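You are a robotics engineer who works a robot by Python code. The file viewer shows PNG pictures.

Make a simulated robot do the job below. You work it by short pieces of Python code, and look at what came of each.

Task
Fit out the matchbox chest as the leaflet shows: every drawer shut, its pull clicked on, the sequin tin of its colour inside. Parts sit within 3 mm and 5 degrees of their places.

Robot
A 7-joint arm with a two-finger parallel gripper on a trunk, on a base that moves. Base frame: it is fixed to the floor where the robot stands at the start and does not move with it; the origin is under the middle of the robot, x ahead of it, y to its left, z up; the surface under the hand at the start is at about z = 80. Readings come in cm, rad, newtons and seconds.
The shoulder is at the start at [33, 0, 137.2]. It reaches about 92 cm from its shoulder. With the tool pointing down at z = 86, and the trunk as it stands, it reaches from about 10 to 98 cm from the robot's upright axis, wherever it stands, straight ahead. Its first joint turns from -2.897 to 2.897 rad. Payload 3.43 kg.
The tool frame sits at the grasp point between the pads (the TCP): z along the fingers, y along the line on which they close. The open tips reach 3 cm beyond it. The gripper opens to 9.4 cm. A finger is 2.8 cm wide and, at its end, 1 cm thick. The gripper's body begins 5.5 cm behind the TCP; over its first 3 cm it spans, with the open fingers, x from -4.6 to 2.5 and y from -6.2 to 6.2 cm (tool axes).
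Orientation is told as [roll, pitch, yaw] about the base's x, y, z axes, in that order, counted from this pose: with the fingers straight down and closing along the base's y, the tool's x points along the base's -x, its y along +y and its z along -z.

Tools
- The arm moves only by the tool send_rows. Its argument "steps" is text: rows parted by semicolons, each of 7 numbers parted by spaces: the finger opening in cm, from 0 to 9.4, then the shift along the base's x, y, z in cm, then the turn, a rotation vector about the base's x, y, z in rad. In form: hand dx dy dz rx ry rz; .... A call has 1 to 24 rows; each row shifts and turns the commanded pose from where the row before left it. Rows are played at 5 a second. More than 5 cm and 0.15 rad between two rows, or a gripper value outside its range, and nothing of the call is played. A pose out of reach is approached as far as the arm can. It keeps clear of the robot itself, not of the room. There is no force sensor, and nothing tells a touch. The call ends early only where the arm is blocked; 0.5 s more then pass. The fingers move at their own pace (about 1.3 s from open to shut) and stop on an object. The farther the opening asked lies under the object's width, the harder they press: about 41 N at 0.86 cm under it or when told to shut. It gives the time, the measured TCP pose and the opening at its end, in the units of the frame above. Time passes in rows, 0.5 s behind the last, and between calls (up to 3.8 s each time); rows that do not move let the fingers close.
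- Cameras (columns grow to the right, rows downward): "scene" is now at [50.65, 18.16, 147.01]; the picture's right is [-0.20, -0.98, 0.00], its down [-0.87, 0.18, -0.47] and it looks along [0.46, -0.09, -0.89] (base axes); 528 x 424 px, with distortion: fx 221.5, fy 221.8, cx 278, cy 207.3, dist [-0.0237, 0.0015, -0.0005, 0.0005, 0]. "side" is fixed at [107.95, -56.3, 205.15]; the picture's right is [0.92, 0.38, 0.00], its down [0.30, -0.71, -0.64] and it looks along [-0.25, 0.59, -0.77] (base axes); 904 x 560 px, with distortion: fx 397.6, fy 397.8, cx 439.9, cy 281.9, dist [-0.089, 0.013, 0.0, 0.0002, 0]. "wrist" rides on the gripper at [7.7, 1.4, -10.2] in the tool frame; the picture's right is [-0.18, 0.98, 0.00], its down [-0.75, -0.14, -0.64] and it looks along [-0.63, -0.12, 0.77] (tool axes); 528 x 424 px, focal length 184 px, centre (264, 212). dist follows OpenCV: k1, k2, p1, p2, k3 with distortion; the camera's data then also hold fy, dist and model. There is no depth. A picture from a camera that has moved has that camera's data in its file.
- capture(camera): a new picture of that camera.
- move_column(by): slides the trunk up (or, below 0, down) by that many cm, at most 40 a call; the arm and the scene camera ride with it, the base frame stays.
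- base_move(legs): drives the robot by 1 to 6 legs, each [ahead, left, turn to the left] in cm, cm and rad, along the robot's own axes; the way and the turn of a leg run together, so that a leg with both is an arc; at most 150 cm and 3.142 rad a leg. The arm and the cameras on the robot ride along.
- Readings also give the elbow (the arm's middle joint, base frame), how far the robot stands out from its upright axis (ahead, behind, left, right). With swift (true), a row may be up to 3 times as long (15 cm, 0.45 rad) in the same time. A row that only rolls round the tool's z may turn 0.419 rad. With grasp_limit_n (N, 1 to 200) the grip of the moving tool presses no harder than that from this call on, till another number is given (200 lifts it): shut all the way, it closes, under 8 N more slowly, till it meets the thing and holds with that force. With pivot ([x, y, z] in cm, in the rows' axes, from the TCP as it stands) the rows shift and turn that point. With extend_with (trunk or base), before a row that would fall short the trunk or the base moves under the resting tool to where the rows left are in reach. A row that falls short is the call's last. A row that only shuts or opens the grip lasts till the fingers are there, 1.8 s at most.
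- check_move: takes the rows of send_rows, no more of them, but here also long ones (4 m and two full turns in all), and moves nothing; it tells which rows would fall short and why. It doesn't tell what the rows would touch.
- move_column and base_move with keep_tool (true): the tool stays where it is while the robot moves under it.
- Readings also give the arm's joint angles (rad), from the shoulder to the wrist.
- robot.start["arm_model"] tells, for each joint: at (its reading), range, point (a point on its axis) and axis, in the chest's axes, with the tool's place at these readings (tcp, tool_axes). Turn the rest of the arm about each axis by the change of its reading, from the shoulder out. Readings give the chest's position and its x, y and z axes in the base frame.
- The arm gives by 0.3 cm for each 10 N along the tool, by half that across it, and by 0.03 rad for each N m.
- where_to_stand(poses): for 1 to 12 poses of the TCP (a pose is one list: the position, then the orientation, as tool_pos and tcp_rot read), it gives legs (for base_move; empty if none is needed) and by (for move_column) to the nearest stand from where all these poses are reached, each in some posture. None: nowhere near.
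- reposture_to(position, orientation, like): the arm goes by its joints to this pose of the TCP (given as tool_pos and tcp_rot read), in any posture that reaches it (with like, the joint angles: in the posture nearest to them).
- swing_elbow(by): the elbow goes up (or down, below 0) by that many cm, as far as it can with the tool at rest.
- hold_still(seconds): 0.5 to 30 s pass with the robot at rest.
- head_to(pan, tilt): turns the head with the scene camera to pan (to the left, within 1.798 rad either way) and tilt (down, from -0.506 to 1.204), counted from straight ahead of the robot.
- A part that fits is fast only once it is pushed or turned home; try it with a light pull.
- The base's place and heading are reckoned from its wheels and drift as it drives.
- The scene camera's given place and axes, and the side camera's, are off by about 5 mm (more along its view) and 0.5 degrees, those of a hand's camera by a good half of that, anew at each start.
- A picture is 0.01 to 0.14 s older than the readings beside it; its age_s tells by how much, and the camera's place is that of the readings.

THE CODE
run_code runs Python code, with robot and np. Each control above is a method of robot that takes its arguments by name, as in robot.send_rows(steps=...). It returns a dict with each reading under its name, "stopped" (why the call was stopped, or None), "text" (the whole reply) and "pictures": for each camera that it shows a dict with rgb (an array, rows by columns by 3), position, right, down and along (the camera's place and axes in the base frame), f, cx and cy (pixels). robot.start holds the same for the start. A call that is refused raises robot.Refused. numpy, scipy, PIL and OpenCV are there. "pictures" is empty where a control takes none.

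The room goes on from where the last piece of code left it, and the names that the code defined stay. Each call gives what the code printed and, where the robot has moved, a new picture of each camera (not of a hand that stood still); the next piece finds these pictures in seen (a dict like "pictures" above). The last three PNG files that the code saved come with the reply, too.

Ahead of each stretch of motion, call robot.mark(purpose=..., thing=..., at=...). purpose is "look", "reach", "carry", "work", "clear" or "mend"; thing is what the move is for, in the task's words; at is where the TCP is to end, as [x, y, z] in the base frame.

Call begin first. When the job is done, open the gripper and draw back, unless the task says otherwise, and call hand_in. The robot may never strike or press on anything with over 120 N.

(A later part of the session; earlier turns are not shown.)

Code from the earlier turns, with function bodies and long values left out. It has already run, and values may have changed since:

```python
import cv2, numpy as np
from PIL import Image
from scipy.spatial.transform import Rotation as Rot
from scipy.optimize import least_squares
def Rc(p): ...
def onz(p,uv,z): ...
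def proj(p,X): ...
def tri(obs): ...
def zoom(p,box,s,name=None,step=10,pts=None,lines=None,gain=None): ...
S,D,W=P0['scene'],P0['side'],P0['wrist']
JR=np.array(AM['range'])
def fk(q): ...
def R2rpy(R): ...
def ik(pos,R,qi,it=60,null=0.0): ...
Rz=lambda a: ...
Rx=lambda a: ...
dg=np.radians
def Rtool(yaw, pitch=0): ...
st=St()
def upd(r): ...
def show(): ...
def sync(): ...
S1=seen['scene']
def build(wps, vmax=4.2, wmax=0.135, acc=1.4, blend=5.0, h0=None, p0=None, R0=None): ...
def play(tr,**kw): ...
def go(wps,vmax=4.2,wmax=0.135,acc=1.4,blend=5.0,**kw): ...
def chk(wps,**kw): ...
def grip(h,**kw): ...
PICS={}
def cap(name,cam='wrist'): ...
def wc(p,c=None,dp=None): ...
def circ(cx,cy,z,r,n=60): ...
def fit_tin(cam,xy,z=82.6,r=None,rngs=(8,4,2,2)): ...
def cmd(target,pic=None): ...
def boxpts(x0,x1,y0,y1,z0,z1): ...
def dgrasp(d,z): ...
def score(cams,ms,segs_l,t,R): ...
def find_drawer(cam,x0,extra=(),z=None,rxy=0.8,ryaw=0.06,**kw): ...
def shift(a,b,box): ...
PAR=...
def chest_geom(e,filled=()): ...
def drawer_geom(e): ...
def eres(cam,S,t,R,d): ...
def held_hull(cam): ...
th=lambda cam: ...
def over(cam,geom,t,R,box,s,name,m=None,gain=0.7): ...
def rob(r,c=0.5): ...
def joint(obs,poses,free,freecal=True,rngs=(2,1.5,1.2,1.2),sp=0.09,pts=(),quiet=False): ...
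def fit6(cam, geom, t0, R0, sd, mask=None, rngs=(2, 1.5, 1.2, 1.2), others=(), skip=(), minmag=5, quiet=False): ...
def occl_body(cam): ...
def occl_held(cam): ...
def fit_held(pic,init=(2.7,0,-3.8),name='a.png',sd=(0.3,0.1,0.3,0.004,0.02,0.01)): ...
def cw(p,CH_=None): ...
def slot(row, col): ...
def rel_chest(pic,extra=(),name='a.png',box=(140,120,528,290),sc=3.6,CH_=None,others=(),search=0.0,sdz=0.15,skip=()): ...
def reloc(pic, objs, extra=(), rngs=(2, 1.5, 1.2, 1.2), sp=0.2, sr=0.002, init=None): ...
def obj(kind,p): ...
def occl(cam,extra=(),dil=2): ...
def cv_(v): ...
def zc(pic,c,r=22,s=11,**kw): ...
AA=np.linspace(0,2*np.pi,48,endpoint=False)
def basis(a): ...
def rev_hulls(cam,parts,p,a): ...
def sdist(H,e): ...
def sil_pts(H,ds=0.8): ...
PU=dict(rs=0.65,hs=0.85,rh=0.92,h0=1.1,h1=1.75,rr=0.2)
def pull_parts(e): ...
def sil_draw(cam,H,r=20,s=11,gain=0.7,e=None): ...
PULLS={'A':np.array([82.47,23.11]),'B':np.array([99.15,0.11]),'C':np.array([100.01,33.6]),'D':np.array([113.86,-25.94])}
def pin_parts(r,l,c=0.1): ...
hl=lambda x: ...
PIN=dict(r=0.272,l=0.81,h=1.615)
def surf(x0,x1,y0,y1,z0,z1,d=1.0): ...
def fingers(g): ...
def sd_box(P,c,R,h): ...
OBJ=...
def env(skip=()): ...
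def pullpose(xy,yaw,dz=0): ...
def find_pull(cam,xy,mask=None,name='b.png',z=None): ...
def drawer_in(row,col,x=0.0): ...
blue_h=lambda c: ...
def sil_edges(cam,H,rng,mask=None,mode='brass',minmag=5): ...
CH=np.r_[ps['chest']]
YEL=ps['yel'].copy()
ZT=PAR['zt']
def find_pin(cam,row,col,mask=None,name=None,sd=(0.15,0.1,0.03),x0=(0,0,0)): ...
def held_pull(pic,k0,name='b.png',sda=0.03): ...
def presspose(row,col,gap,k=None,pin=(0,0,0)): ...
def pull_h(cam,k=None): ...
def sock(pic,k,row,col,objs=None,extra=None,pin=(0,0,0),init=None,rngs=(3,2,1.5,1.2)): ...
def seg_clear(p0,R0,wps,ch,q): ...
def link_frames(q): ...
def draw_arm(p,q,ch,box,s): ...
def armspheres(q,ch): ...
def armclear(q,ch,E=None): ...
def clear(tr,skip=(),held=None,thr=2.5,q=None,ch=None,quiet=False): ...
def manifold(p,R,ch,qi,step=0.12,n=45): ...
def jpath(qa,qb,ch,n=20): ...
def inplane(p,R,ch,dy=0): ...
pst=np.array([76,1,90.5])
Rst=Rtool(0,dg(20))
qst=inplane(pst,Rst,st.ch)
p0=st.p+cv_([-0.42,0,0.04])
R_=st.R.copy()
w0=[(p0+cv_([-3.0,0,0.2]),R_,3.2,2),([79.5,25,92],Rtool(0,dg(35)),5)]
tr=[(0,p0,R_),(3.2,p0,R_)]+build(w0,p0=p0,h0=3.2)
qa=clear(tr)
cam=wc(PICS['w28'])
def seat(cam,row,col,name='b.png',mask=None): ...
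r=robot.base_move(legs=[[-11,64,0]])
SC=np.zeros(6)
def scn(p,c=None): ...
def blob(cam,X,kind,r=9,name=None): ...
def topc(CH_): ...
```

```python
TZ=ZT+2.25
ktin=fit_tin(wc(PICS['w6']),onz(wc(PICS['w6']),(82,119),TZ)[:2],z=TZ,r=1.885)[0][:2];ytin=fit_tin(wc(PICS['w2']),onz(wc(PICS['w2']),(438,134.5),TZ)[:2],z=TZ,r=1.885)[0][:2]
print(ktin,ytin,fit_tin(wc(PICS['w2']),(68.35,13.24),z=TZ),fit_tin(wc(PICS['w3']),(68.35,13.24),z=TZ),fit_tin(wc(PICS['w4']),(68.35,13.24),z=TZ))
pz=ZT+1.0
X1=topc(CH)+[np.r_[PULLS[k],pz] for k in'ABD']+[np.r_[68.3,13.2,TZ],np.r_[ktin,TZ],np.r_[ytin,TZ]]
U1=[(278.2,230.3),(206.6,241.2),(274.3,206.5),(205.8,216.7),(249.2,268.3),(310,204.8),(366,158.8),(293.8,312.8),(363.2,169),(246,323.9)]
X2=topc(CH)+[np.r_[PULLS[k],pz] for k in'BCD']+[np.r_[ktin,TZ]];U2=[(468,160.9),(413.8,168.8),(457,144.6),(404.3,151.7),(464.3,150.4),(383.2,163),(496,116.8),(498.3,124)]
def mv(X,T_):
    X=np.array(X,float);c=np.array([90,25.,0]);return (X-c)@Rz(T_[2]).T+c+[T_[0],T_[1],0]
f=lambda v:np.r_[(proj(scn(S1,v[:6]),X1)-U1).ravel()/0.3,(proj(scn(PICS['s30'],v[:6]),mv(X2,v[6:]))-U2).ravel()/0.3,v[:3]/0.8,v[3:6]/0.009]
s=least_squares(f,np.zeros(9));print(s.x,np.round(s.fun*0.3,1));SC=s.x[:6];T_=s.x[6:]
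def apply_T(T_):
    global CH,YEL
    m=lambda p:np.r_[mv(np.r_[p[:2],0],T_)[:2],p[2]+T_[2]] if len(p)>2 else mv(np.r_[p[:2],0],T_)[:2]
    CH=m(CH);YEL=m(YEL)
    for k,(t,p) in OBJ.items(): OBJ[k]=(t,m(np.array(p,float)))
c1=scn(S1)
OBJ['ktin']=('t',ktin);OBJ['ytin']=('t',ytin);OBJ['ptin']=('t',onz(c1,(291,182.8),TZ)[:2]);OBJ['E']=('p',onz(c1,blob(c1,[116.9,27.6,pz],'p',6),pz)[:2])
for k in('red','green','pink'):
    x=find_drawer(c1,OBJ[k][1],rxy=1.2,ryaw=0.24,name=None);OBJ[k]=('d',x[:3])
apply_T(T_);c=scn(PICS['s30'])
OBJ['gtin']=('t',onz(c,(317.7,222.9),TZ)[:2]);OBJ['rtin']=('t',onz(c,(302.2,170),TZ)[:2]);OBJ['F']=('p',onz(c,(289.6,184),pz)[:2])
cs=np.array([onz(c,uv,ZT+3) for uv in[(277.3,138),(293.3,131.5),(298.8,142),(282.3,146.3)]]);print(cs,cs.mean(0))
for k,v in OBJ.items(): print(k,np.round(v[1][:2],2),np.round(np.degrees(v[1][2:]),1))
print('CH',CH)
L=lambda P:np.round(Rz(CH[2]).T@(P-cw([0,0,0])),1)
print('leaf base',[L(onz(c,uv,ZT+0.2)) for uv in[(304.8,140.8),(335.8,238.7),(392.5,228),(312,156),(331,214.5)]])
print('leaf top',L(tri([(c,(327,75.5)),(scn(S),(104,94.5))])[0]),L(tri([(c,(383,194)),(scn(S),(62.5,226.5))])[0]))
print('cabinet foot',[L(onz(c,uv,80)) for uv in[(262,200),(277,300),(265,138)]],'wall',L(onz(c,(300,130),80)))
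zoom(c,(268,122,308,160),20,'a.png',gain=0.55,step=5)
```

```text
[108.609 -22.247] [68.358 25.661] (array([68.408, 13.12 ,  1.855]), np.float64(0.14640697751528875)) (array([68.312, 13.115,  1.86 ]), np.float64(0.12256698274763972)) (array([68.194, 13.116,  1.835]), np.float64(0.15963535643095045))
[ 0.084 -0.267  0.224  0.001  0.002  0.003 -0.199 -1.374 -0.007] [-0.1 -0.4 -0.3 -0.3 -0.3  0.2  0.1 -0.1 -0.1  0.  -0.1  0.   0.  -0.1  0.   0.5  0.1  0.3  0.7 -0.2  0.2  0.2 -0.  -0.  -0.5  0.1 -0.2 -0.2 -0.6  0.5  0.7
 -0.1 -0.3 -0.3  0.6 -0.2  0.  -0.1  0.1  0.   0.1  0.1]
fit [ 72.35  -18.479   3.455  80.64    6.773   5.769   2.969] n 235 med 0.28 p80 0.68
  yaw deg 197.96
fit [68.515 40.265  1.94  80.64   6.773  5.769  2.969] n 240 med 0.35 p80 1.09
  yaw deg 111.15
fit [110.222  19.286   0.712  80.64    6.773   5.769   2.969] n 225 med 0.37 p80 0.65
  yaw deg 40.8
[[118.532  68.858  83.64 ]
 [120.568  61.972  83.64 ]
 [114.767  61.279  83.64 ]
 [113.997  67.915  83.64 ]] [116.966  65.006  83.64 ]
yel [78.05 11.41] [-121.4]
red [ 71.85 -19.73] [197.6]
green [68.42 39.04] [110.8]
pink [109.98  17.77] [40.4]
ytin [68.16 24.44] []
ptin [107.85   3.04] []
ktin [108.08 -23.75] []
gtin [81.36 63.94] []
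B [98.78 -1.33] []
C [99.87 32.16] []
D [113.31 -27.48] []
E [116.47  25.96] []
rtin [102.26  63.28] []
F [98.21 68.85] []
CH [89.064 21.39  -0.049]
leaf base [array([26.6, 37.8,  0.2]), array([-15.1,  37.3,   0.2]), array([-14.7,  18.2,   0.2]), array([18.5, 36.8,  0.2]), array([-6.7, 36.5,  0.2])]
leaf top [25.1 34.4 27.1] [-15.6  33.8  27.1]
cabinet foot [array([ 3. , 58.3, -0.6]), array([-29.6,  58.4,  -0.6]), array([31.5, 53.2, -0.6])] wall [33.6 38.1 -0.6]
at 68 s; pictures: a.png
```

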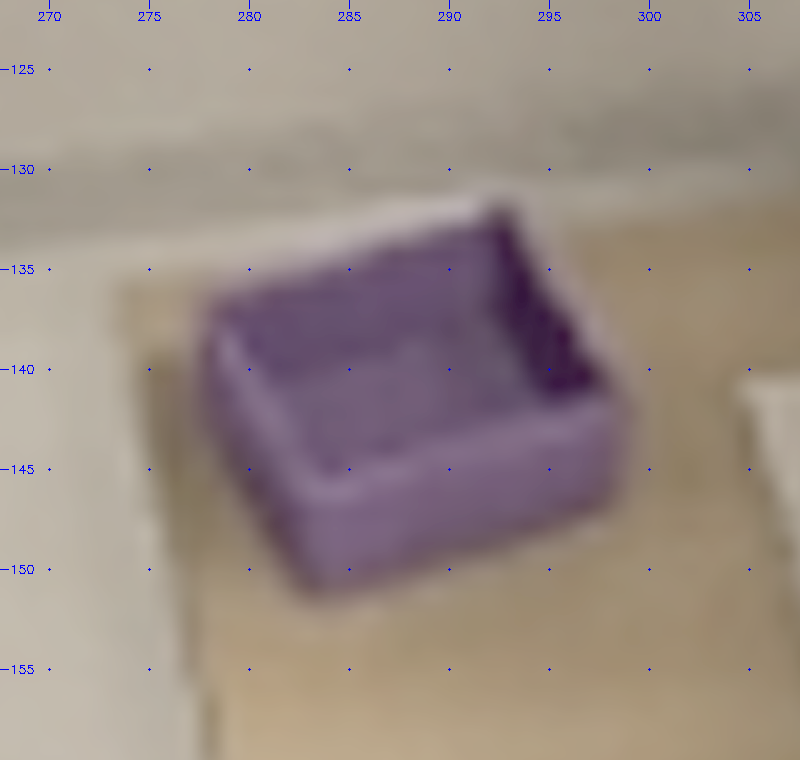

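```python
OBJ['purple']=('d',np.array([117,65,dg(99)]))
def env(skip=()):
    E={};Rk=Rz(CH[2])
    E['table']=(cw([3,1.5,-40]),Rk,np.array([30,57,40.]));E['chest']=(cw([3.6,0,5.2]),Rk,np.array([3.6,9.65,5.2]));E['plinth']=(cw([3.95,0,1.45]),Rk,np.array([4.85,11.1,1.45]))
    E['wall']=(cw([34.5+50,0,0]),Rk,np.array([50,300,300.]));E['cabinet']=(cw([3,58.3+40,-22]),Rk,np.array([31.5,40,60.]))
    a=np.arctan2(15.9,27.1);E['leaflet']=(cw([5.4,26.15,13.55]),Rk@Rx(-a),np.array([21.2,0.35,15.8]));E['leafbase']=(cw([5.7,27.9,0.1]),Rk,np.array([21,9.7,0.2]))
    for i,x in enumerate((18.5,-6.7)):
        b=np.arctan2(7.0,20);E['prop%d'%i]=(cw([x,33.3-3*np.cos(b),10-3*np.sin(b)]),Rk@Rx(b),np.array([0.3,3,10.7]))
    for k,(t,p) in OBJ.items():
        h={'d':[3.8,2.9,1.6],'t':[1.9,1.9,1.13],'p':[.87,.87,.78]}[t];E[k]=(np.array([p[0],p[1],ZT+h[2]]),Rz(p[2]) if t=='d' else np.eye(3),np.array(h))
    return {k:v for k,v in E.items() if k not in skip}
def tinpose(xy,yaw,pitch=0,dz=0):
    R=Rtool(yaw,pitch);return np.array([xy[0],xy[1],TZ-1.15+dz])-R@[0.0,0,3.0],R
ph,Rt_=tinpose(OBJ['rtin'][1],dg(-2),dg(20),5);pg,_=tinpose(OBJ['rtin'][1],dg(-2),dg(20))
w=[([92,64.5,90.5],Rt_,5.4,8),(ph,Rt_,5.4)]
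clear(build(w+[(pg,Rt_,5.4)]),skip=('rtin',));chk(w+[(pg,Rt_,5.4)])
```

```text
rows 13 ik err 0.0 margin 0.24 q [-0.01  0.53 -0.16  1.04  0.01 -1.23  0.2 ] elbow [ 61.  65. 107.] | near: fing-table 0.6@12, fing-leafbase 1.2@12, fing-F 1.8@12, arm-leaflet 2.3@10, arm-cabinet 5.3@6
13 rows; every row is in reach
  my ik [-0.01  0.53 -0.16  1.04  0.01 -1.23  0.2 ] 0.0 elbow [ 61.  65. 107.] lowest 100
at 68 s; pictures: scene, wrist, side
```

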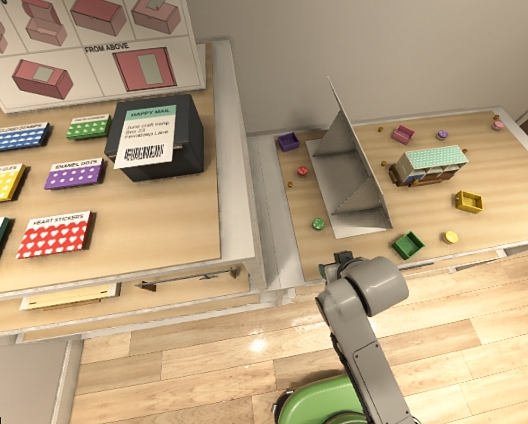

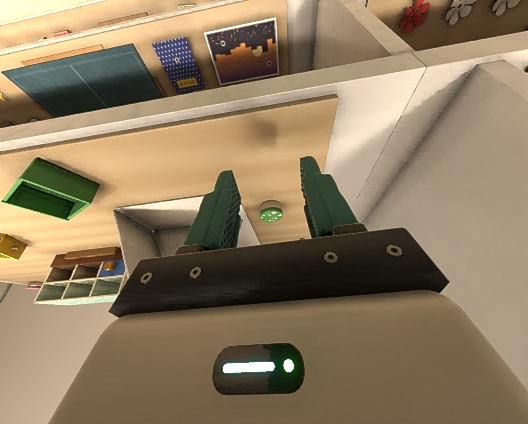

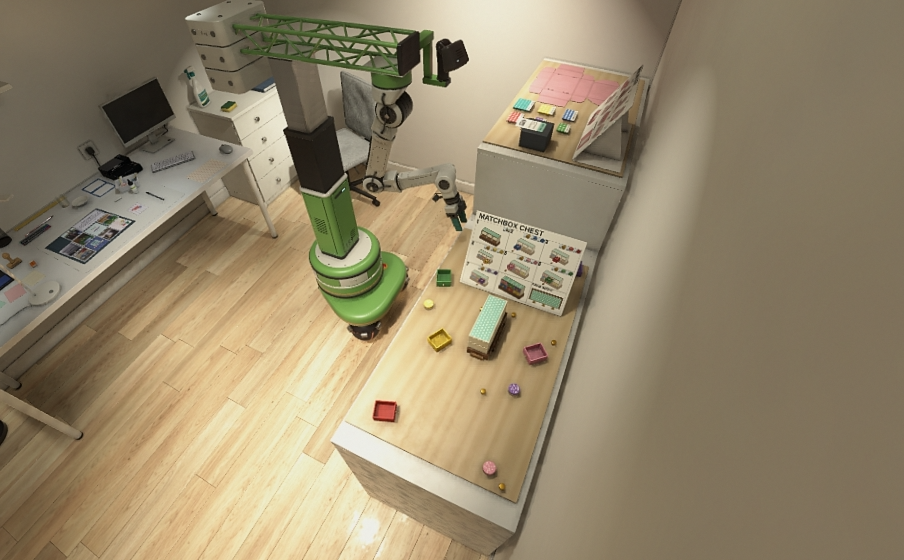

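```python
robot.mark(purpose='reach',thing='red sequin tin',at=list(pg))
go([([86,65,90.5],Rt_,5.4)])
cap('w31');print(armclear(st.q,st.ch))
assert abs(st.r['elbow'][1]-65)<4
go([([95,64.3,90.3],Rt_,5.4,5),(ph,Rt_,5.4)])
cap('w32');cap('s32','scene');print(armclear(st.q,st.ch))
def find_tin(cam,xy,name='a.png',rxy=1.5):
    best=(-1,);m=occl(cam)
    P,Tn=circ(0,0,0,1.86)
    for dx in np.arange(-rxy,rxy+.01,0.15):
        for dy in np.arange(-rxy,rxy+.01,0.15):
            c=np.array([xy[0]+dx,xy[1]+dy,TZ]);k=(P[:,:2]@(c[:2]-cam['position'][:2]))/1.86/np.linalg.norm(c[:2]-cam['position'][:2])>-0.5
            s=score([cam],[m],[(P[k],Tn[k])],c,np.eye(3))
            if s>best[0]: best=(s,c)
    x,md=fit_tin(cam,best[1],z=TZ,r=1.86,rngs=(2,1.5,1.5));print('  tin',x,md)
    if name:
        uv=proj(cam,circ(x[0],x[1],TZ,1.86)[0]);c=uv.mean(0);zoom(cam,(c[0]-45,c[1]-45,c[0]+45,c[1]+40),6,name,step=0,pts=uv,gain=0.7)
    return x[:2]
rt=find_tin(wc(PICS['w32']),OBJ['rtin'][1])
gt=find_tin(wc(PICS['w31']),OBJ['gtin'][1],name='b.png')
```

```text
t 70.4 stop None tcp [85.83 65.19 90.54] rpy [-0.001, -0.343, -0.025] gap 5.37 err [-0.17  0.19  0.04] [-0.001  0.006  0.01 ] 
  q [-0.047  0.115 -0.164  1.833 -0.061 -1.611  0.215] elbow [46.41, 65.36, 100.81] chest [ 38.69  64.4  137.27] base [5.37, 65.12, -0.015]
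('leaflet', np.float64(4.1))
t 72.9 stop None tcp [101.1   63.35  89.6 ] rpy [0.006, -0.351, -0.039] gap 5.37 err [-0.134  0.031  0.041] [ 0.006 -0.002 -0.002] 
  q [-0.019  0.52  -0.157  1.218  0.017 -1.388  0.192] elbow [60.29, 64.98, 106.87] chest [ 38.7   64.4  137.27] base [5.37, 65.12, -0.015]
('leaflet', np.float64(3.0))
  tin [102.509  63.282   1.858] 0.17004968226550343
  tin [81.374 63.8    1.86 ] 0.10887113220518392
at 73 s; pictures: scene, wrist, side, a.png, b.png
```

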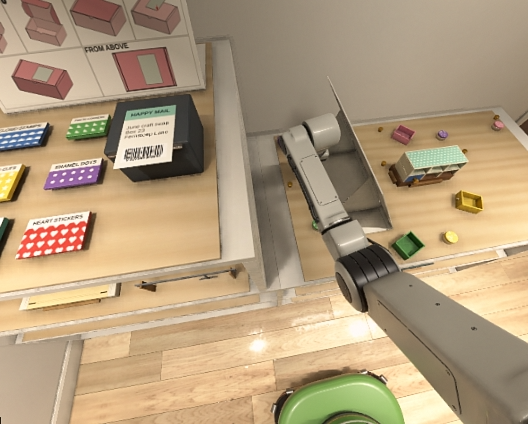

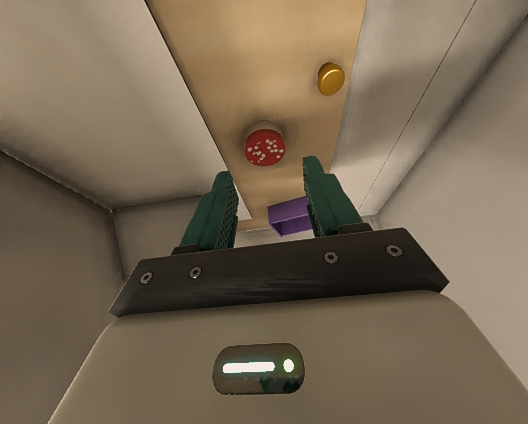

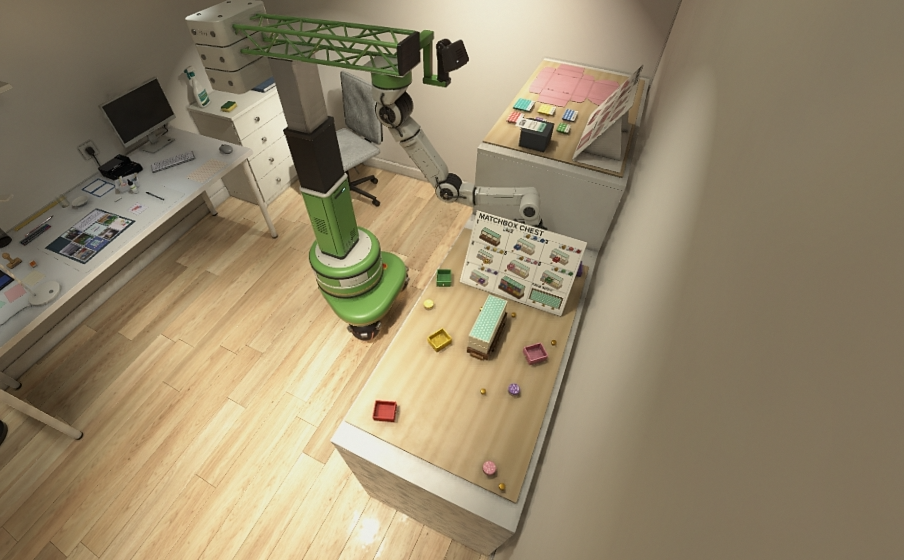

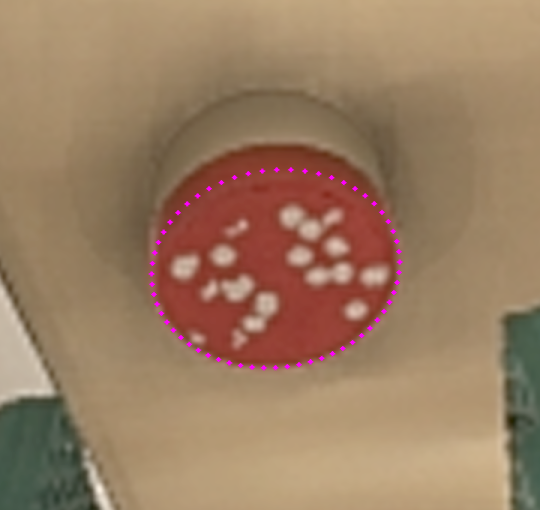

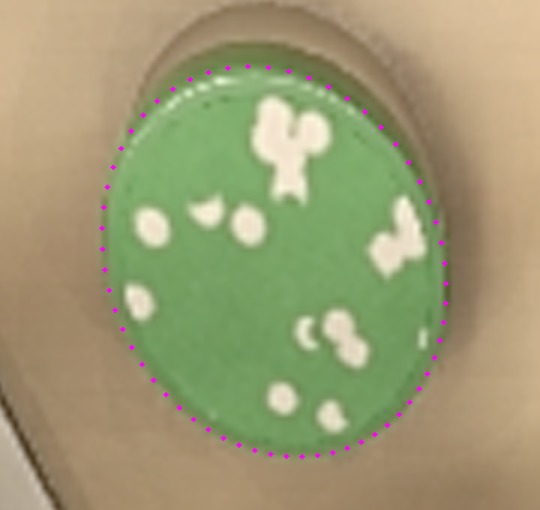

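```python
OBJ['gtin']=('t',gt);OBJ['F']=('p',find_pull(wc(PICS['w32']),OBJ['F'][1],name=None))
xp=find_drawer(wc(PICS['w32']),OBJ['purple'][1],rxy=1.0,ryaw=0.12,name='b.png');OBJ['purple']=('d',xp[:3])
pg,_=tinpose(rt,dg(-2),dg(20))
go([(cmd(pg,PICS['w32']),st.R,5.0)],acc=1.0)
cap('w33')
grip(0,grasp_limit_n=15)
cap('w34');cam=wc(PICS['w34'])
def tin_in_hand(pic,xy,name='a.png'):
    cam=wc(pic);x,md=fit_tin(cam,xy,z=TZ,r=1.86,rngs=(3,2,1.5));k=cam['tR'].T@(np.r_[x[:2],TZ]-cam['tp']);print('  tin top in tool',k,md)
    if name: uv=proj(cam,circ(x[0],x[1],TZ,1.86)[0]);zoom(cam,(215,135,325,230),6,name,step=0,pts=uv,gain=0.7)
    return k
KTIN=tin_in_hand(PICS['w34'],rt);print(cam['tp'],pg)
```

```text
pull at [98.541 68.894 -0.059] n 78 med 0.25
fit [117.547  65.028   1.762  80.64    6.773   5.769   2.969] n 157 med 0.25 p80 0.68
  yaw deg 100.94
t 74.4 stop None tcp [101.47  63.23  84.63] rpy [0.004, -0.348, -0.037] gap 5.07 err [-0.233 -0.018  0.   ] [ 0.004  0.001 -0.001] 
  q [-0.019  0.543 -0.169  1.033  0.024 -1.225  0.199] elbow [61.06, 65.22, 107.26] chest [ 38.7   64.4  137.27] base [5.37, 65.12, -0.015]
t 76.5 stop None tcp [101.52  63.25  84.58] rpy [0.005, -0.346, -0.038] gap 3.67 err [-0.183  0.002 -0.05 ] [ 0.005  0.003 -0.001] 
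  q [-0.019  0.546 -0.169  1.026  0.024 -1.223  0.199] elbow [61.07, 65.14, 107.45] chest [ 38.7   64.4  137.27] base [5.37, 65.12, -0.015]
  tin top in tool [-0.132  0.034  1.752] 0.34887959411117564
[101.548  63.231  84.491] [101.483  63.317  84.559]
at 77 s; pictures: scene, wrist, side, b.png, a.png
```

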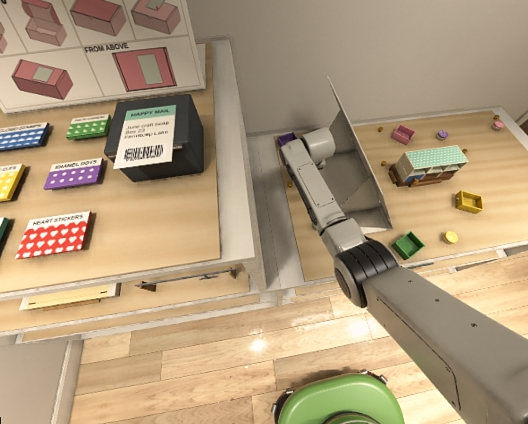

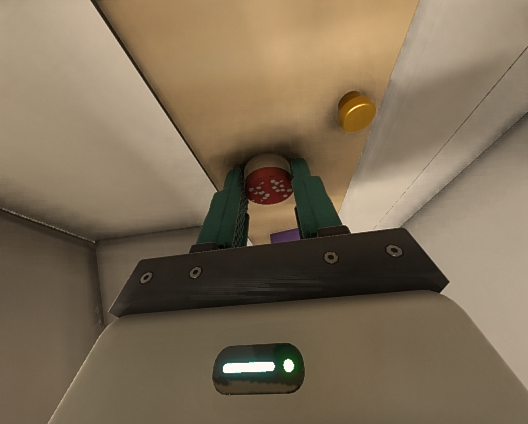

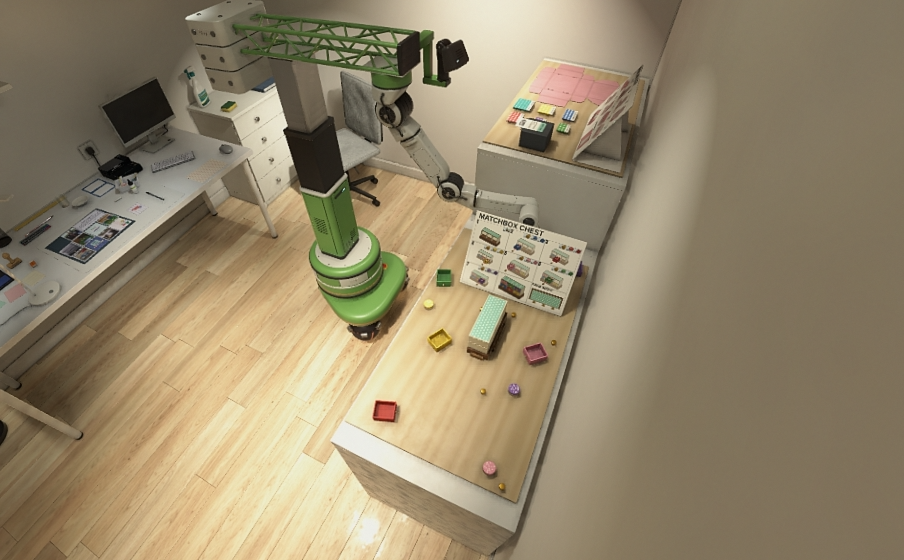

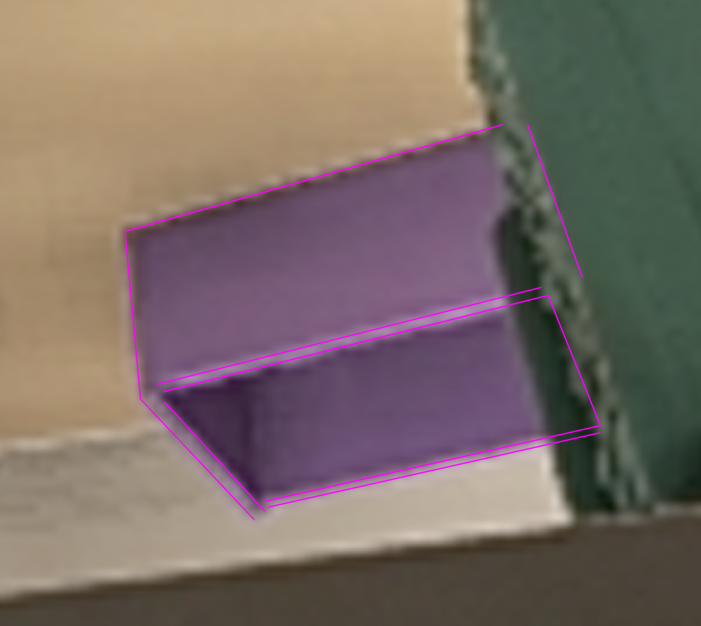

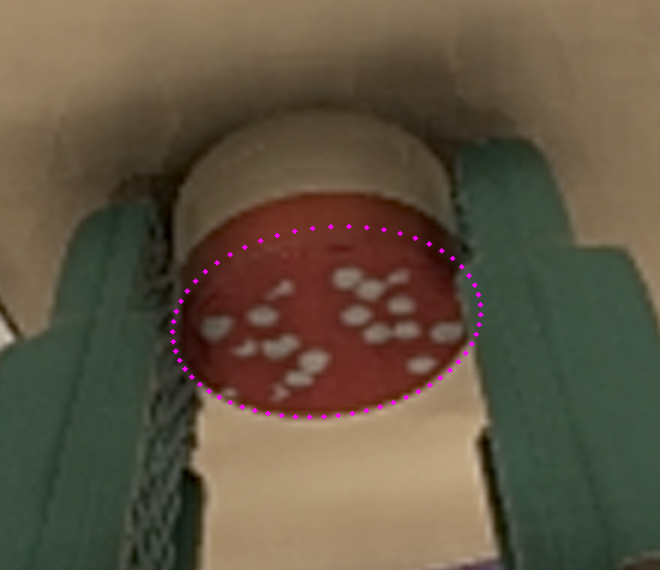

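```python
KTIN=np.array([-0.25,0,1.82]);OBJ.pop('rtin')
def chain(ch,q,items,p0,R0,show_all=False):
    out=[]
    for n,p,R in items:
        tr=build([(p,R,5)],p0=np.array(p0,float),R0=R0,h0=5);em=0;cl=99
        for h,pp,RR in tr:
            q,e,pts=ik(pp-ch,RR,q,it=12);em=max(em,e)
        mg=np.minimum(q-JR[:,0],JR[:,1]-q);out.append('%s e%.1f m%.2f(j%d) ez%.0f %s%.0f'%(n,em,mg.min(),mg.argmin()+1,pts[3][2]+ch[2],*armclear(q,ch)));p0,R0=p,R
    print(ch,' | '.join(out));return q
def inspose(row,col,x): y,z=slot(row,col);return cw([x,y,z+3.98]),Rtool(CH[2])
def up(pr,dz): return pr[0]+[0,0,dz],pr[1]
def P3(k,z=85): return np.r_[OBJ[k][1][:2],z]
rd=OBJ['red'][1];yd=OBJ['yel'][1];kd=OBJ['pink'][1]
items=[('rput',P3('red',88),Rtool(rd[2]-dg(270),dg(20))),('rgr',dgrasp(rd,84.4),Rtool(rd[2]-dg(360))),('via',[80,0,92],Rtool(dg(-80))),('rins',*inspose(0,1,-6.8)),('via',[84,5,92],Rtool(dg(50),dg(-10))),
 ('B',*pullpose(OBJ['B'][1],dg(180))),('via',[84,8,92],Rtool(dg(80))),('rpress',*presspose(0,1,0)),('ytin',P3('ytin'),Rtool(dg(-31))),('yput',P3('yel'),Rtool(yd[2]+dg(90))),('ygr',dgrasp(yd,84.4),Rtool(yd[2])),('yins',*inspose(0,2,-6.8)),('via',[90,-5,92],Rtool(dg(70))),
 ('D',*pullpose(OBJ['D'][1],dg(170))),('via',[90,-5,92],Rtool(dg(70))),('ypress',*presspose(0,2,0)),('ktin',P3('ktin'),Rtool(dg(-50))),('kput',P3('pink'),Rtool(kd[2]-dg(90))),('kgr',dgrasp(kd,84.4),Rtool(kd[2])),('via',[85,10,97],Rtool(0)),('kins',*inspose(1,0,-6.8)),('via',[90,20,100],Rtool(dg(90))),('E',*pullpose(OBJ['E'][1],dg(190))),('via',[90,20,100],Rtool(dg(90))),('kpress',*presspose(1,0,0))]
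for ch in([51,0,137],[54,0,137],[52,-2,132]):
    ch=np.array(ch,float);chain(ch,qst,items,pst-[49,0,137]+ch,Rst)
```

```text
[ 51.   0. 137.] rput e0.0 m0.37(j4) ez101 red13 | rgr e0.0 m0.17(j6) ez100 red10 | via e2.1 m0.00(j6) ez102 chest16 | rins e0.0 m0.10(j6) ez101 chest8 | via e0.0 m0.00(j6) ez107 chest11 | B e0.0 m0.16(j3) ez113 table9 | via e0.0 m0.19(j6) ez107 chest12 | rpress e0.0 m0.07(j3) ez101 yel9 | ytin e0.0 m0.02(j3) ez101 ytin12 | yput e0.0 m0.07(j3) ez101 chest9 | ygr e0.0 m0.00(j3) ez100 chest8 | yins e0.0 m0.07(j6) ez100 chest8 | via e1.2 m0.00(j6) ez102 yel15 | D e32.4 m0.00(j1) ez105 table9 | via e30.1 m0.00(j6) ez101 table15 | ypress e0.8 m0.00(j3) ez103 yel8 | ktin e23.5 m0.00(j1) ez119 wall6 | kput e21.9 m0.10(j2) ez119 wall9 | kgr e0.0 m0.14(j2) ez118 chest10 | via e0.0 m0.10(j2) ez118 chest16 | kins e0.0 m0.10(j2) ez118 chest11 | via e0.0 m0.11(j2) ez118 chest18 | E e0.0 m0.15(j7) ez111 chest3 | via e0.0 m0.11(j2) ez118 chest18 | kpress e0.0 m0.06(j2) ez118 chest12
[ 54.   0. 137.] rput e0.0 m0.32(j4) ez102 red13 | rgr e0.0 m0.18(j6) ez100 red10 | via e0.8 m0.00(j6) ez102 chest16 | rins e0.0 m0.08(j6) ez100 chest8 | via e1.8 m0.00(j6) ez103 chest11 | B e0.0 m0.12(j7) ez100 chest8 | via e0.0 m0.12(j6) ez105 chest12 | rpress e0.0 m0.17(j2) ez115 yel9 | ytin e0.0 m0.04(j2) ez119 ytin12 | yput e0.0 m0.09(j2) ez117 chest9 | ygr e0.0 m0.02(j2) ez119 chest8 | yins e0.0 m0.09(j2) ez117 chest8 | via e0.0 m0.21(j2) ez114 chest18 | D e30.4 m0.00(j1) ez104 table9 | via e28.3 m0.00(j6) ez100 table14 | ypress e3.2 m0.00(j3) ez108 yel8 | ktin e1.7 m0.21(j3) ez128 wall8 | kput e0.0 m0.23(j3) ez128 wall8 | kgr e0.0 m0.23(j3) ez128 wall10 | via e0.0 m0.17(j4) ez136 chest16 | kins e0.0 m0.27(j3) ez130 chest11 | via e0.0 m0.22(j3) ez144 chest18 | E e0.0 m0.09(j3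) ez122 chest1 | via e0.0 m0.21(j3) ez144 chest18 | kpress e0.0 m0.24(j3) ez115 chest12
[ 52.  -2. 132.] rput e0.0 m0.20(j4) ez96 red13 | rgr e0.0 m0.02(j6) ez95 red10 | via e1.5 m0.00(j6) ez101 table16 | rins e0.0 m0.03(j6) ez98 chest8 | via e0.0 m0.00(j6) ez102 chest11 | B e0.0 m0.22(j3) ez107 yel9 | via e0.0 m0.00(j6) ez101 red11 | rpress e0.0 m0.12(j3) ez95 table8 | ytin e0.0 m0.00(j6) ez95 table10 | yput e0.0 m0.03(j6) ez96 chest9 | ygr e0.0 m0.00(j3) ez95 chest8 | yins e4.3 m0.00(j6) ez95 chest8 | via e7.8 m0.00(j6) ez101 chest13 | D e26.5 m0.00(j1) ez99 table9 | via e24.3 m0.00(j6) ez101 chest13 | ypress e0.0 m0.24(j2) ez108 yel8 | ktin e12.6 m0.00(j1) ez115 wall5 | kput e10.7 m0.05(j2) ez116 wall9 | kgr e0.0 m0.07(j2) ez115 chest10 | via e0.0 m0.04(j2) ez115 chest16 | kins e0.0 m0.04(j2) ez115 chest11 | via e0.0 m0.04(j2) ez116 chest18 | E e0.0 m0.07(j7) ez106 chest3 | via e0.0 m0.03(j2) ez116 chest18 | kpress e0.0 m0.03(j2) ez115 chest12
at 77 s; pictures: none, as the robot has not moved
```

```python
def goodq(p,R,ch,seed=(1.2,1.1,-2.1,2.1,0.8,-1.4,0.8),ez=None):
    M=manifold(p,R,ch,seed,step=0.1,n=14)
    if not M: return None
    sc=lambda q:min(np.min(np.minimum(q-JR[:,0],JR[:,1]-q)),0.45)-(0.01*abs(fk(q)[2][3][2]+ch[2]-ez) if ez else 0)
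    return max(M,key=sc)
for ch in([50,0,137],[53,0,137],[52,-3,134],[52,4,137]):
    ch=np.array(ch,float);q=goodq(items[0][1],items[0][2],ch,ez=116);print(np.round(q,2),np.round(fk(q)[2][3]+ch));chain(ch,q,items[1:],items[0][1],items[0][2])
```

```text
[ 1.96  1.02 -2.55  2.28  0.19 -1.53  2.04] [ 41. -29. 115.]
[ 50.   0. 137.] rgr e0.0 m0.22(j7) ez102 red10 | via e0.0 m0.15(j6) ez106 chest16 | rins e0.0 m0.29(j6) ez106 chest8 | via e0.0 m0.31(j6) ez116 chest11 | B e0.0 m0.08(j3) ez117 table9 | via e0.0 m0.34(j4) ez121 chest12 | rpress e0.0 m0.16(j3) ez101 yel9 | ytin e0.0 m0.09(j3) ez101 ytin12 | yput e0.0 m0.16(j3) ez101 chest9 | ygr e0.0 m0.04(j3) ez100 chest8 | yins e0.0 m0.07(j6) ez100 chest8 | via e0.6 m0.00(j6) ez102 yel15 | D e33.1 m0.00(j1) ez106 table9 | via e30.8 m0.00(j6) ez102 yel15 | ypress e0.1 m0.00(j3) ez103 yel8 | ktin e24.9 m0.00(j1) ez119 wall7 | kput e24.1 m0.07(j2) ez120 wall9 | kgr e0.0 m0.12(j2) ez119 chest10 | via e0.0 m0.09(j2) ez118 chest16 | kins e0.0 m0.08(j2) ez118 chest11 | via e0.0 m0.10(j2) ez119 chest18 | E e0.0 m0.17(j7) ez112 chest3 | via e0.0 m0.10(j2) ez119 chest18 | kpress e0.0 m0.04(j2) ez119 chest12
Traceback (most recent call last):
  File "code72", line 8, in <module>
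    ch=np.array(ch,float);q=goodq(items[0][1],items[0][2],ch,ez=116);print(np.round(q,2),np.round(fk(q)[2][3]+ch));chain(ch,q,items[1:],items[0][1],items[0][2])
                                                                           ~~~~~~~~^^^^^
TypeError: unsupported operand type(s) for *: 'NoneType' and 'float'
at 77 s; pictures: none, as the robot has not moved
```

```python
def goodq(p,R,ch,ez=None,seeds=None):
    best=None
    for sd_ in seeds or [(1.2,1.1,-2.1,2.1,0.8,-1.4,j7) for j7 in(-1.8,0.3,2.2)]+[(0.3,1.0,-1.7,1.3,1.0,-1.4,j7) for j7 in(-1.8,1.0)]:
        M=[q for q in manifold(p,R,ch,sd_,step=0.15,n=8) if q[2]<-0.8 and q[5]<0 and q[1]>0.2]
        if M:
            sc=lambda q:min(np.min(np.minimum(q-JR[:,0],JR[:,1]-q)),0.4)-(0.006*abs(fk(q)[2][3][2]+ch[2]-ez) if ez else 0)
            q=max(M,key=sc)
            if best is None or sc(q)>best[0]+0.02: best=(sc(q),q)
    return None if best is None else best[1]
for ch in([46,0,137],[46,0,130]):
    ch=np.array(ch,float);print(ch)
    for n,p,R in items[:16]:
        if n=='via': continue
        q=goodq(np.array(p,float),R,ch,ez=115);print('  ',n,None if q is None else (np.round(q,2),np.round(fk(q)[2][3]+ch)))
```

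```text
[ 46.   0. 137.]
   rput (array([ 1.93,  0.89, -2.42,  2.21,  0.22, -1.59,  1.92]), array([ 39., -26., 112.]))
   rgr (array([ 1.69,  1.08, -2.31,  2.06,  0.76, -1.27, -2.75]), array([ 45., -32., 117.]))
   rins (array([ 0.49,  0.95, -1.98,  1.9 ,  0.85, -1.45,  1.64]), array([ 74., -11., 114.]))
   B (array([ 1.22,  0.7 , -2.13,  1.61, -0.17, -0.83, -1.9 ]), array([ 57., -20., 107.]))
   rpress (array([ 0.79,  0.49, -2.16,  1.74, -0.39, -1.4 ,  1.56]), array([ 59.,  -9., 103.]))
   ytin (array([ 0.57,  0.72, -2.19,  2.08,  0.56, -1.6 ,  2.32]), array([ 67., -10., 108.]))
   yput (array([ 1.02,  0.72, -2.15,  2.05,  0.59, -1.59,  1.84]), array([ 61., -18., 108.]))
   ygr (array([ 0.77,  0.94, -2.19,  2.01,  0.74, -1.39, -2.65]), array([ 69., -18., 113.]))
   yins (array([ 0.69,  0.97, -2.07,  2.  ,  0.82, -1.45,  1.56]), array([ 71., -16., 114.]))
   D (array([ 0.84,  0.97, -1.92,  0.76,  0.44, -0.25, -2.06]), array([ 69., -20., 115.]))
   ypress (array([ 0.96,  0.66, -2.36,  1.85, -0.35, -1.36,  1.64]), array([ 60., -15., 106.]))
[ 46.   0. 130.]
   rput (array([ 1.71,  1.21, -2.38,  2.41,  0.44, -1.59,  2.22]), array([ 44., -34., 114.]))
   rgr (array([ 1.69,  1.21, -2.23,  2.24,  0.87, -1.34, -2.69]), array([ 45., -34., 115.]))
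   rins (array([ 0.46,  1.16, -1.96,  2.06,  1.02, -1.45,  1.77]), array([ 77., -12., 114.]))
   B (array([ 1.18,  0.9 , -2.16,  1.84, -0.05, -0.98, -1.81]), array([ 59., -24., 105.]))
   rpress (array([ 0.74,  0.55, -2.1 ,  1.94, -0.31, -1.57,  1.48]), array([ 61., -10.,  97.]))
   ytin (array([ 0.34,  1.11, -2.19,  2.28,  0.82, -1.46,  2.67]), array([ 77.,  -8., 112.]))
   yput (array([ 0.78,  1.17, -2.2 ,  2.25,  0.86, -1.39,  2.21]), array([ 72., -21., 114.]))
   ygr (array([ 0.67,  1.22, -2.19,  2.19,  0.91, -1.33, -2.45]), array([ 74., -19., 115.]))
   yins (array([ 0.64,  1.18, -2.03,  2.16,  0.99, -1.44,  1.7 ]), array([ 75., -18., 114.]))
   D (array([ 0.96,  1.2 , -2.15,  1.08,  0.39, -0.35, -1.76]), array([ 68., -26., 115.]))
   ypress (array([ 0.91,  0.73, -2.3 ,  2.06, -0.26, -1.53,  1.59]), array([ 62., -16., 101.]))
at 77 s; pictures: none, as the robot has not moved
```

```python
robot.mark(purpose='carry',thing='red sequin tin',at=[72,-19.7,85])
w=[(st.p+[-0.5,0.5,5.5],st.R,0,3),([88,65,90.5],st.R,0,6),([65,65,90.5],st.R,0)]
clear(build(w),skip=('table','leafbase'))
go(w)
cap('w35');print('tin shift',shift(PICS['w34'],PICS['w35'],(250,175,288,203)))
assert st.mp[0]<66 and st.gap>3.4
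r=robot.base_move(legs=[[8.3,-65.3,0]]);upd(r);sync();show()
cap('w36');cap('s36','scene')
```

```text
rows 13 ik err 0.0 margin 0.22 q [-0.08 -0.47 -0.19  2.35 -0.18 -1.55  0.25] elbow [ 25.  64. 103.] | near: arm-leaflet 2.4@1, arm-cabinet 5.0@5
t 79.5 stop None tcp [64.85 65.13 90.32] rpy [0.005, -0.351, -0.04] gap 3.67 err [-0.15  0.13 -0.18] [ 0.005 -0.002 -0.003] 
  q [-0.096 -0.471 -0.188  2.354 -0.173 -1.55   0.248] elbow [25.14, 63.8, 102.51] chest [ 38.68  64.4  137.28] base [5.37, 65.12, -0.015]
tin shift (array([ 2.77, -0.22], dtype=float32), 0.325)
t 83.4 stop None tcp [71.85 -0.44 90.32] rpy [0.005, -0.347, -0.043] gap 3.67 err [0. 0. 0.] [0. 0. 0.] 
  q [-0.096 -0.471 -0.188  2.353 -0.173 -1.55   0.246] elbow [32.22, -1.08, 102.28] chest [ 45.6   -0.95 137.09] base [12.59, -0.56, -0.02]
at 83 s; pictures: scene, wrist, side
```

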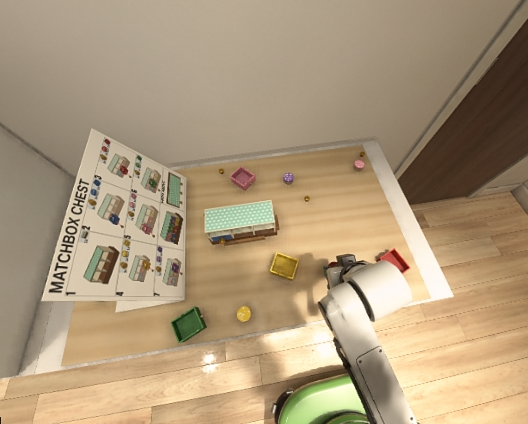

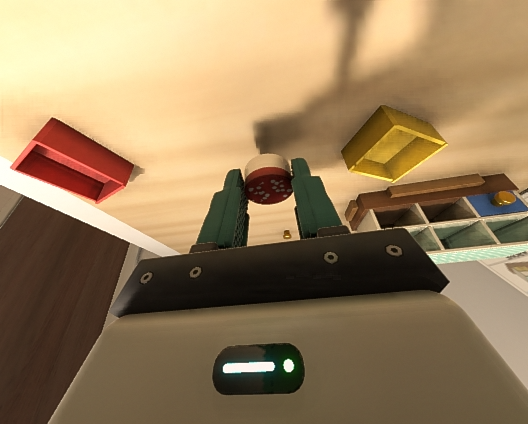

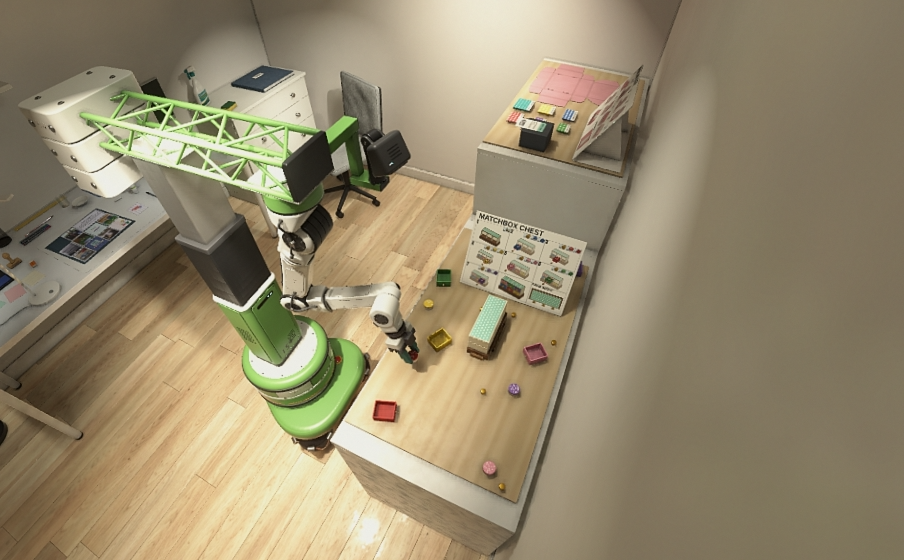

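```python
def register_scene(pic,keys=None,r=12):
    c=scn(pic);X=[];U=[]
    for k,(t,p) in OBJ.items():
        if t=='p' and (keys is None or k in keys):
            P=np.r_[p[:2],ZT+1.0];u=proj(c,P)[0];im=c['rgb'].astype(float);x0,y0=int(u[0])-r,int(u[1])-r
            if min(x0,y0)<0 or x0+2*r>527 or y0+2*r>423: continue
            w=im[y0:y0+2*r+1,x0:x0+2*r+1];m=((w[...,2]<0.40*w[...,0])&(w[...,1]<0.85*w[...,0])&(w[...,1]>0.45*w[...,0])).astype(np.uint8);n,l,stt,cen=cv2.connectedComponentsWithStats(m)
            ks=[i for i in range(1,n) if 6<stt[i,4]<70]
            if ks: i=min(ks,key=lambda i:np.linalg.norm(cen[i]+[x0,y0]-u));X.append(P);U.append(cen[i]+[x0,y0])
    s=least_squares(lambda v:np.r_[(proj(c,mv(X,v))-U).ravel()/0.4,v/[2,2,0.02]],np.zeros(3),loss='soft_l1');print('  T by pulls',s.x,len(X),np.round(s.fun[:-3]*0.4,1));apply_T(s.x)
    t,R=fit6(c,chest_geom(PAR),np.r_[CH[:2],ZT],Rz(CH[2]),[.4,.4,.02,.001,.001,.005],np.zeros((424,528),bool),rngs=(1.5,1.2,1.2))
def set_chest(t,R):
    a=np.arctan2(R[1,0],R[0,0])-CH[2];d=t[:2]-mv(np.r_[CH[:2],0],[0,0,a])[:2];apply_T([d[0],d[1],a]);print('  map moved',np.round(d,2),round(np.degrees(a),2))
register_scene(PICS['s36'])
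def pulls_h(n=6): return [cw([0,0,0])+boxpts(-1.7,0,slot(r_,c_)[0]-.95,slot(r_,c_)[0]+.95,slot(r_,c_)[1]+0.7,slot(r_,c_)[1]+2.55)@Rz(CH[2]).T for r_,c_ in [(0,0),(0,1),(0,2),(1,0),(1,1),(1,2)][:n]]
def tin_hull2(cam,k=None,pitch=dg(20)):
    k=KTIN if k is None else k;a=Rtool(0,pitch).T@[0,0,-1.];return cam['tp']+np.vstack([k+h*a+1.92*(np.outer(np.cos(AA),basis(a)[1])+np.outer(np.sin(AA),basis(a)[2])) for h in(0,2.3)])@cam['tR'].T
tp,Rr=reloc(PICS['w36'],[obj('c',CH),obj('d',YEL)],lambda c:pulls_h(1),rngs=(3,2,1.5,1.2),sp=0.4,sr=0.004)
cam=wc(PICS['w36']);over(cam,*obj('c',CH),(335,160,528,262),7,'a.png');seat(cam,0,0)
Image.fromarray(np.hstack([zoom(PICS[n],(232,145,305,215),9,gain=0.7,step=5) for n in('w34','w36')])).save('c.png')
```

```text
T by pulls [-0.225  0.461 -0.007] 3 [-0.2  0.1  0.3 -0.4 -0.   0. ]
  fit6 d [-0.045 -0.126 -0.008] [ 0.011 -0.002 -0.019] sd [0.013 0.015 0.019] [0.056 0.054 0.096] n 1149 med 0.22
  reloc [-0.102  0.136  0.066] [ 0.031  0.025 -0.199] sd [0.019 0.015 0.027] [(863, 0.25), (280, 0.09)]
  tcp in chest [-15.784 -23.095   9.704] rpy [  0.227 -19.871   0.585]
  pull seat (0, 0) [0.152 0.145 0.006] n 75
at 83 s; pictures: a.png, b.png, c.png
```

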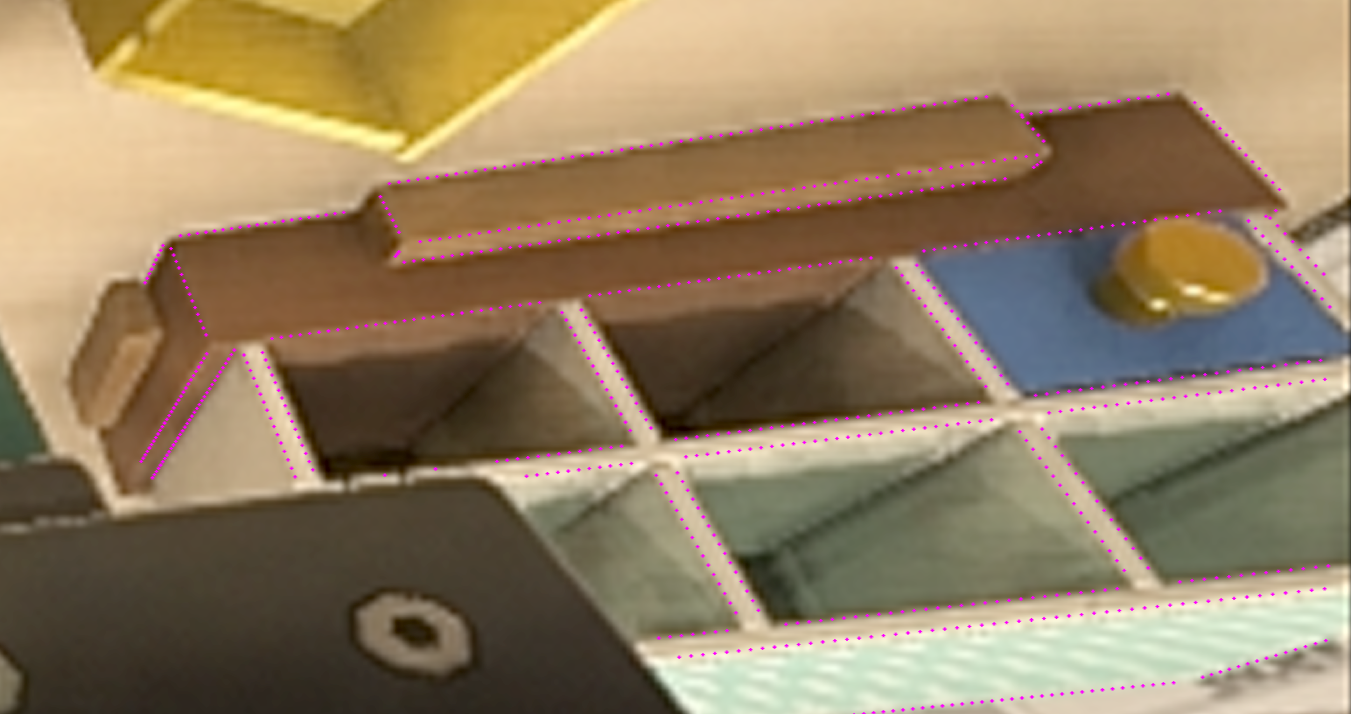

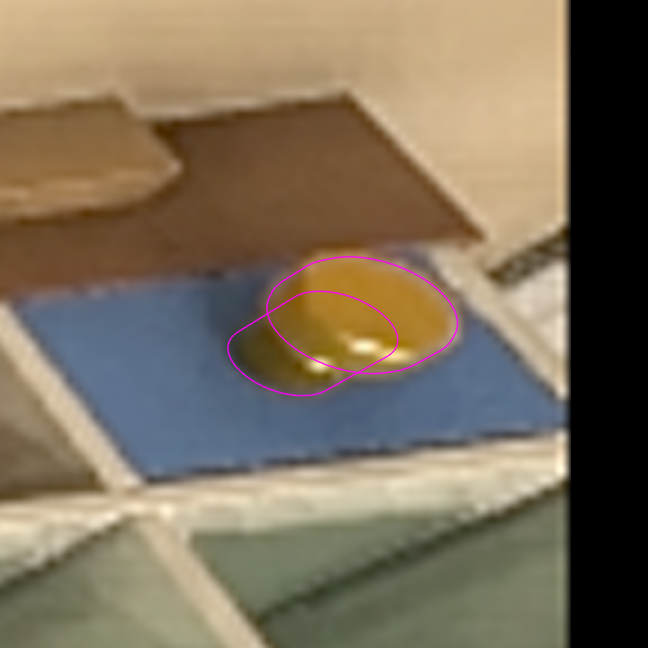

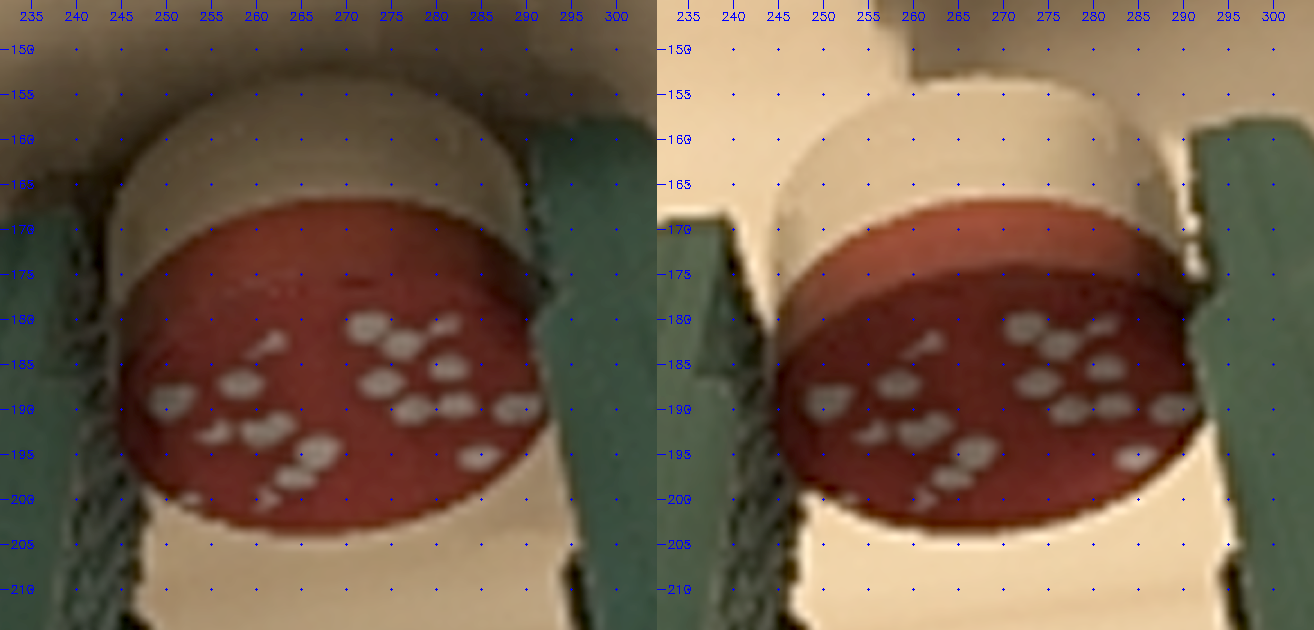

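```python
_cg=chest_geom
PAR.update(cy=0.0,ca=0.0)
CLEAT=[36,37,46,47,48,49,50]
def chest_geom(e,filled=()):
    S_,B_=_cg(e);S_=S_.copy();S_[CLEAT]=S_[CLEAT]@Rz(e['ca']*0.1).T+[0,e['cy'],0];return S_,B_
def refit_chest(names,extra,free=('cg','cy','ca'),others={}):
    global CH,YEL
    obs=[(n,'chest',extra) for n in names]+[(n,k,extra) for n in names for k in others]
    for n in names: PICS[n]['dp0']=PICS[n].get('dp',np.zeros(6))
    e,cal,ps,dps,cams,data=joint(obs,dict(chest=CH,**others),list(free),freecal=False,rngs=(1.5,1.2,1.2));print()
    PAR.update(e)
    for n,d in dps.items(): PICS[n]['dp']=d
    set_chest(np.r_[ps['chest'][:2],ZT],Rz(ps['chest'][2]))
    for k in others: OBJ[k]=('d',ps[k].copy())
    if 'yel' in others: YEL=ps['yel'].copy()
refit_chest(['w36'],lambda c:pulls_h(1),others=dict(yel=YEL))
cam=wc(PICS['w36']);x=find_drawer(cam,OBJ['red'][1],name='a.png');OBJ['red']=('d',x[:3]);rd=x[:3]
def putpose(d,yaw,pitch,k,dz=0): R=Rtool(yaw,pitch);return np.array([d[0],d[1],TZ+0.3+dz])-R@k,R
ph,Rp=putpose(rd,rd[2]-dg(270),dg(20),KTIN,4.2)
w=[(ph,Rp,0)];pg=putpose(rd,rd[2]-dg(270),dg(20),KTIN)[0]
w2=w+[(pg,Rp,4),(ph,Rp,4),(dgrasp(rd,88.3),Rtool(rd[2]),7),(dgrasp(rd,84.45),Rtool(rd[2]),7)]
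clear(build(w2),skip=('red',));chk(w2)
```

```text
{'cg': (0.151, 0.025), 'cy': (-0.071, 0.036), 'ca': (0.088, 0.045)}
cal [-0.529 -0.45   0.671  0.    -0.003 -0.   ] [0. 0. 0. 0. 0. 0.]
{'chest': (array([88.809, 21.769]), np.float64(-3.36)), 'yel': (array([77.794, 11.809]), np.float64(-121.61))}
{'w36': [0.0, 0.0, 0.04]}
w36 chest 694 0.23; w36 yel 229 0.08; 
  map moved [ 0.01 -0.09] -0.15
fit [ 71.492 -19.424   3.443  80.64    6.773   5.769   2.969] n 211 med 0.1 p80 0.17
  yaw deg 197.27
  rows 26 ik err 0.0 margin 0.05 q [ 0.6  -0.1  -0.21  1.93 -0.02 -1.84  2.45] elbow [ 46.  -0. 100.] | near: fing-table 0.8@25
26 rows; every row is in reach
  my ik [ 0.6  -0.1  -0.21  1.93 -0.02 -1.84  2.45] 0.0 elbow [ 46.  -0. 100.] lowest 100
at 83 s; pictures: scene, wrist, side, a.png
```

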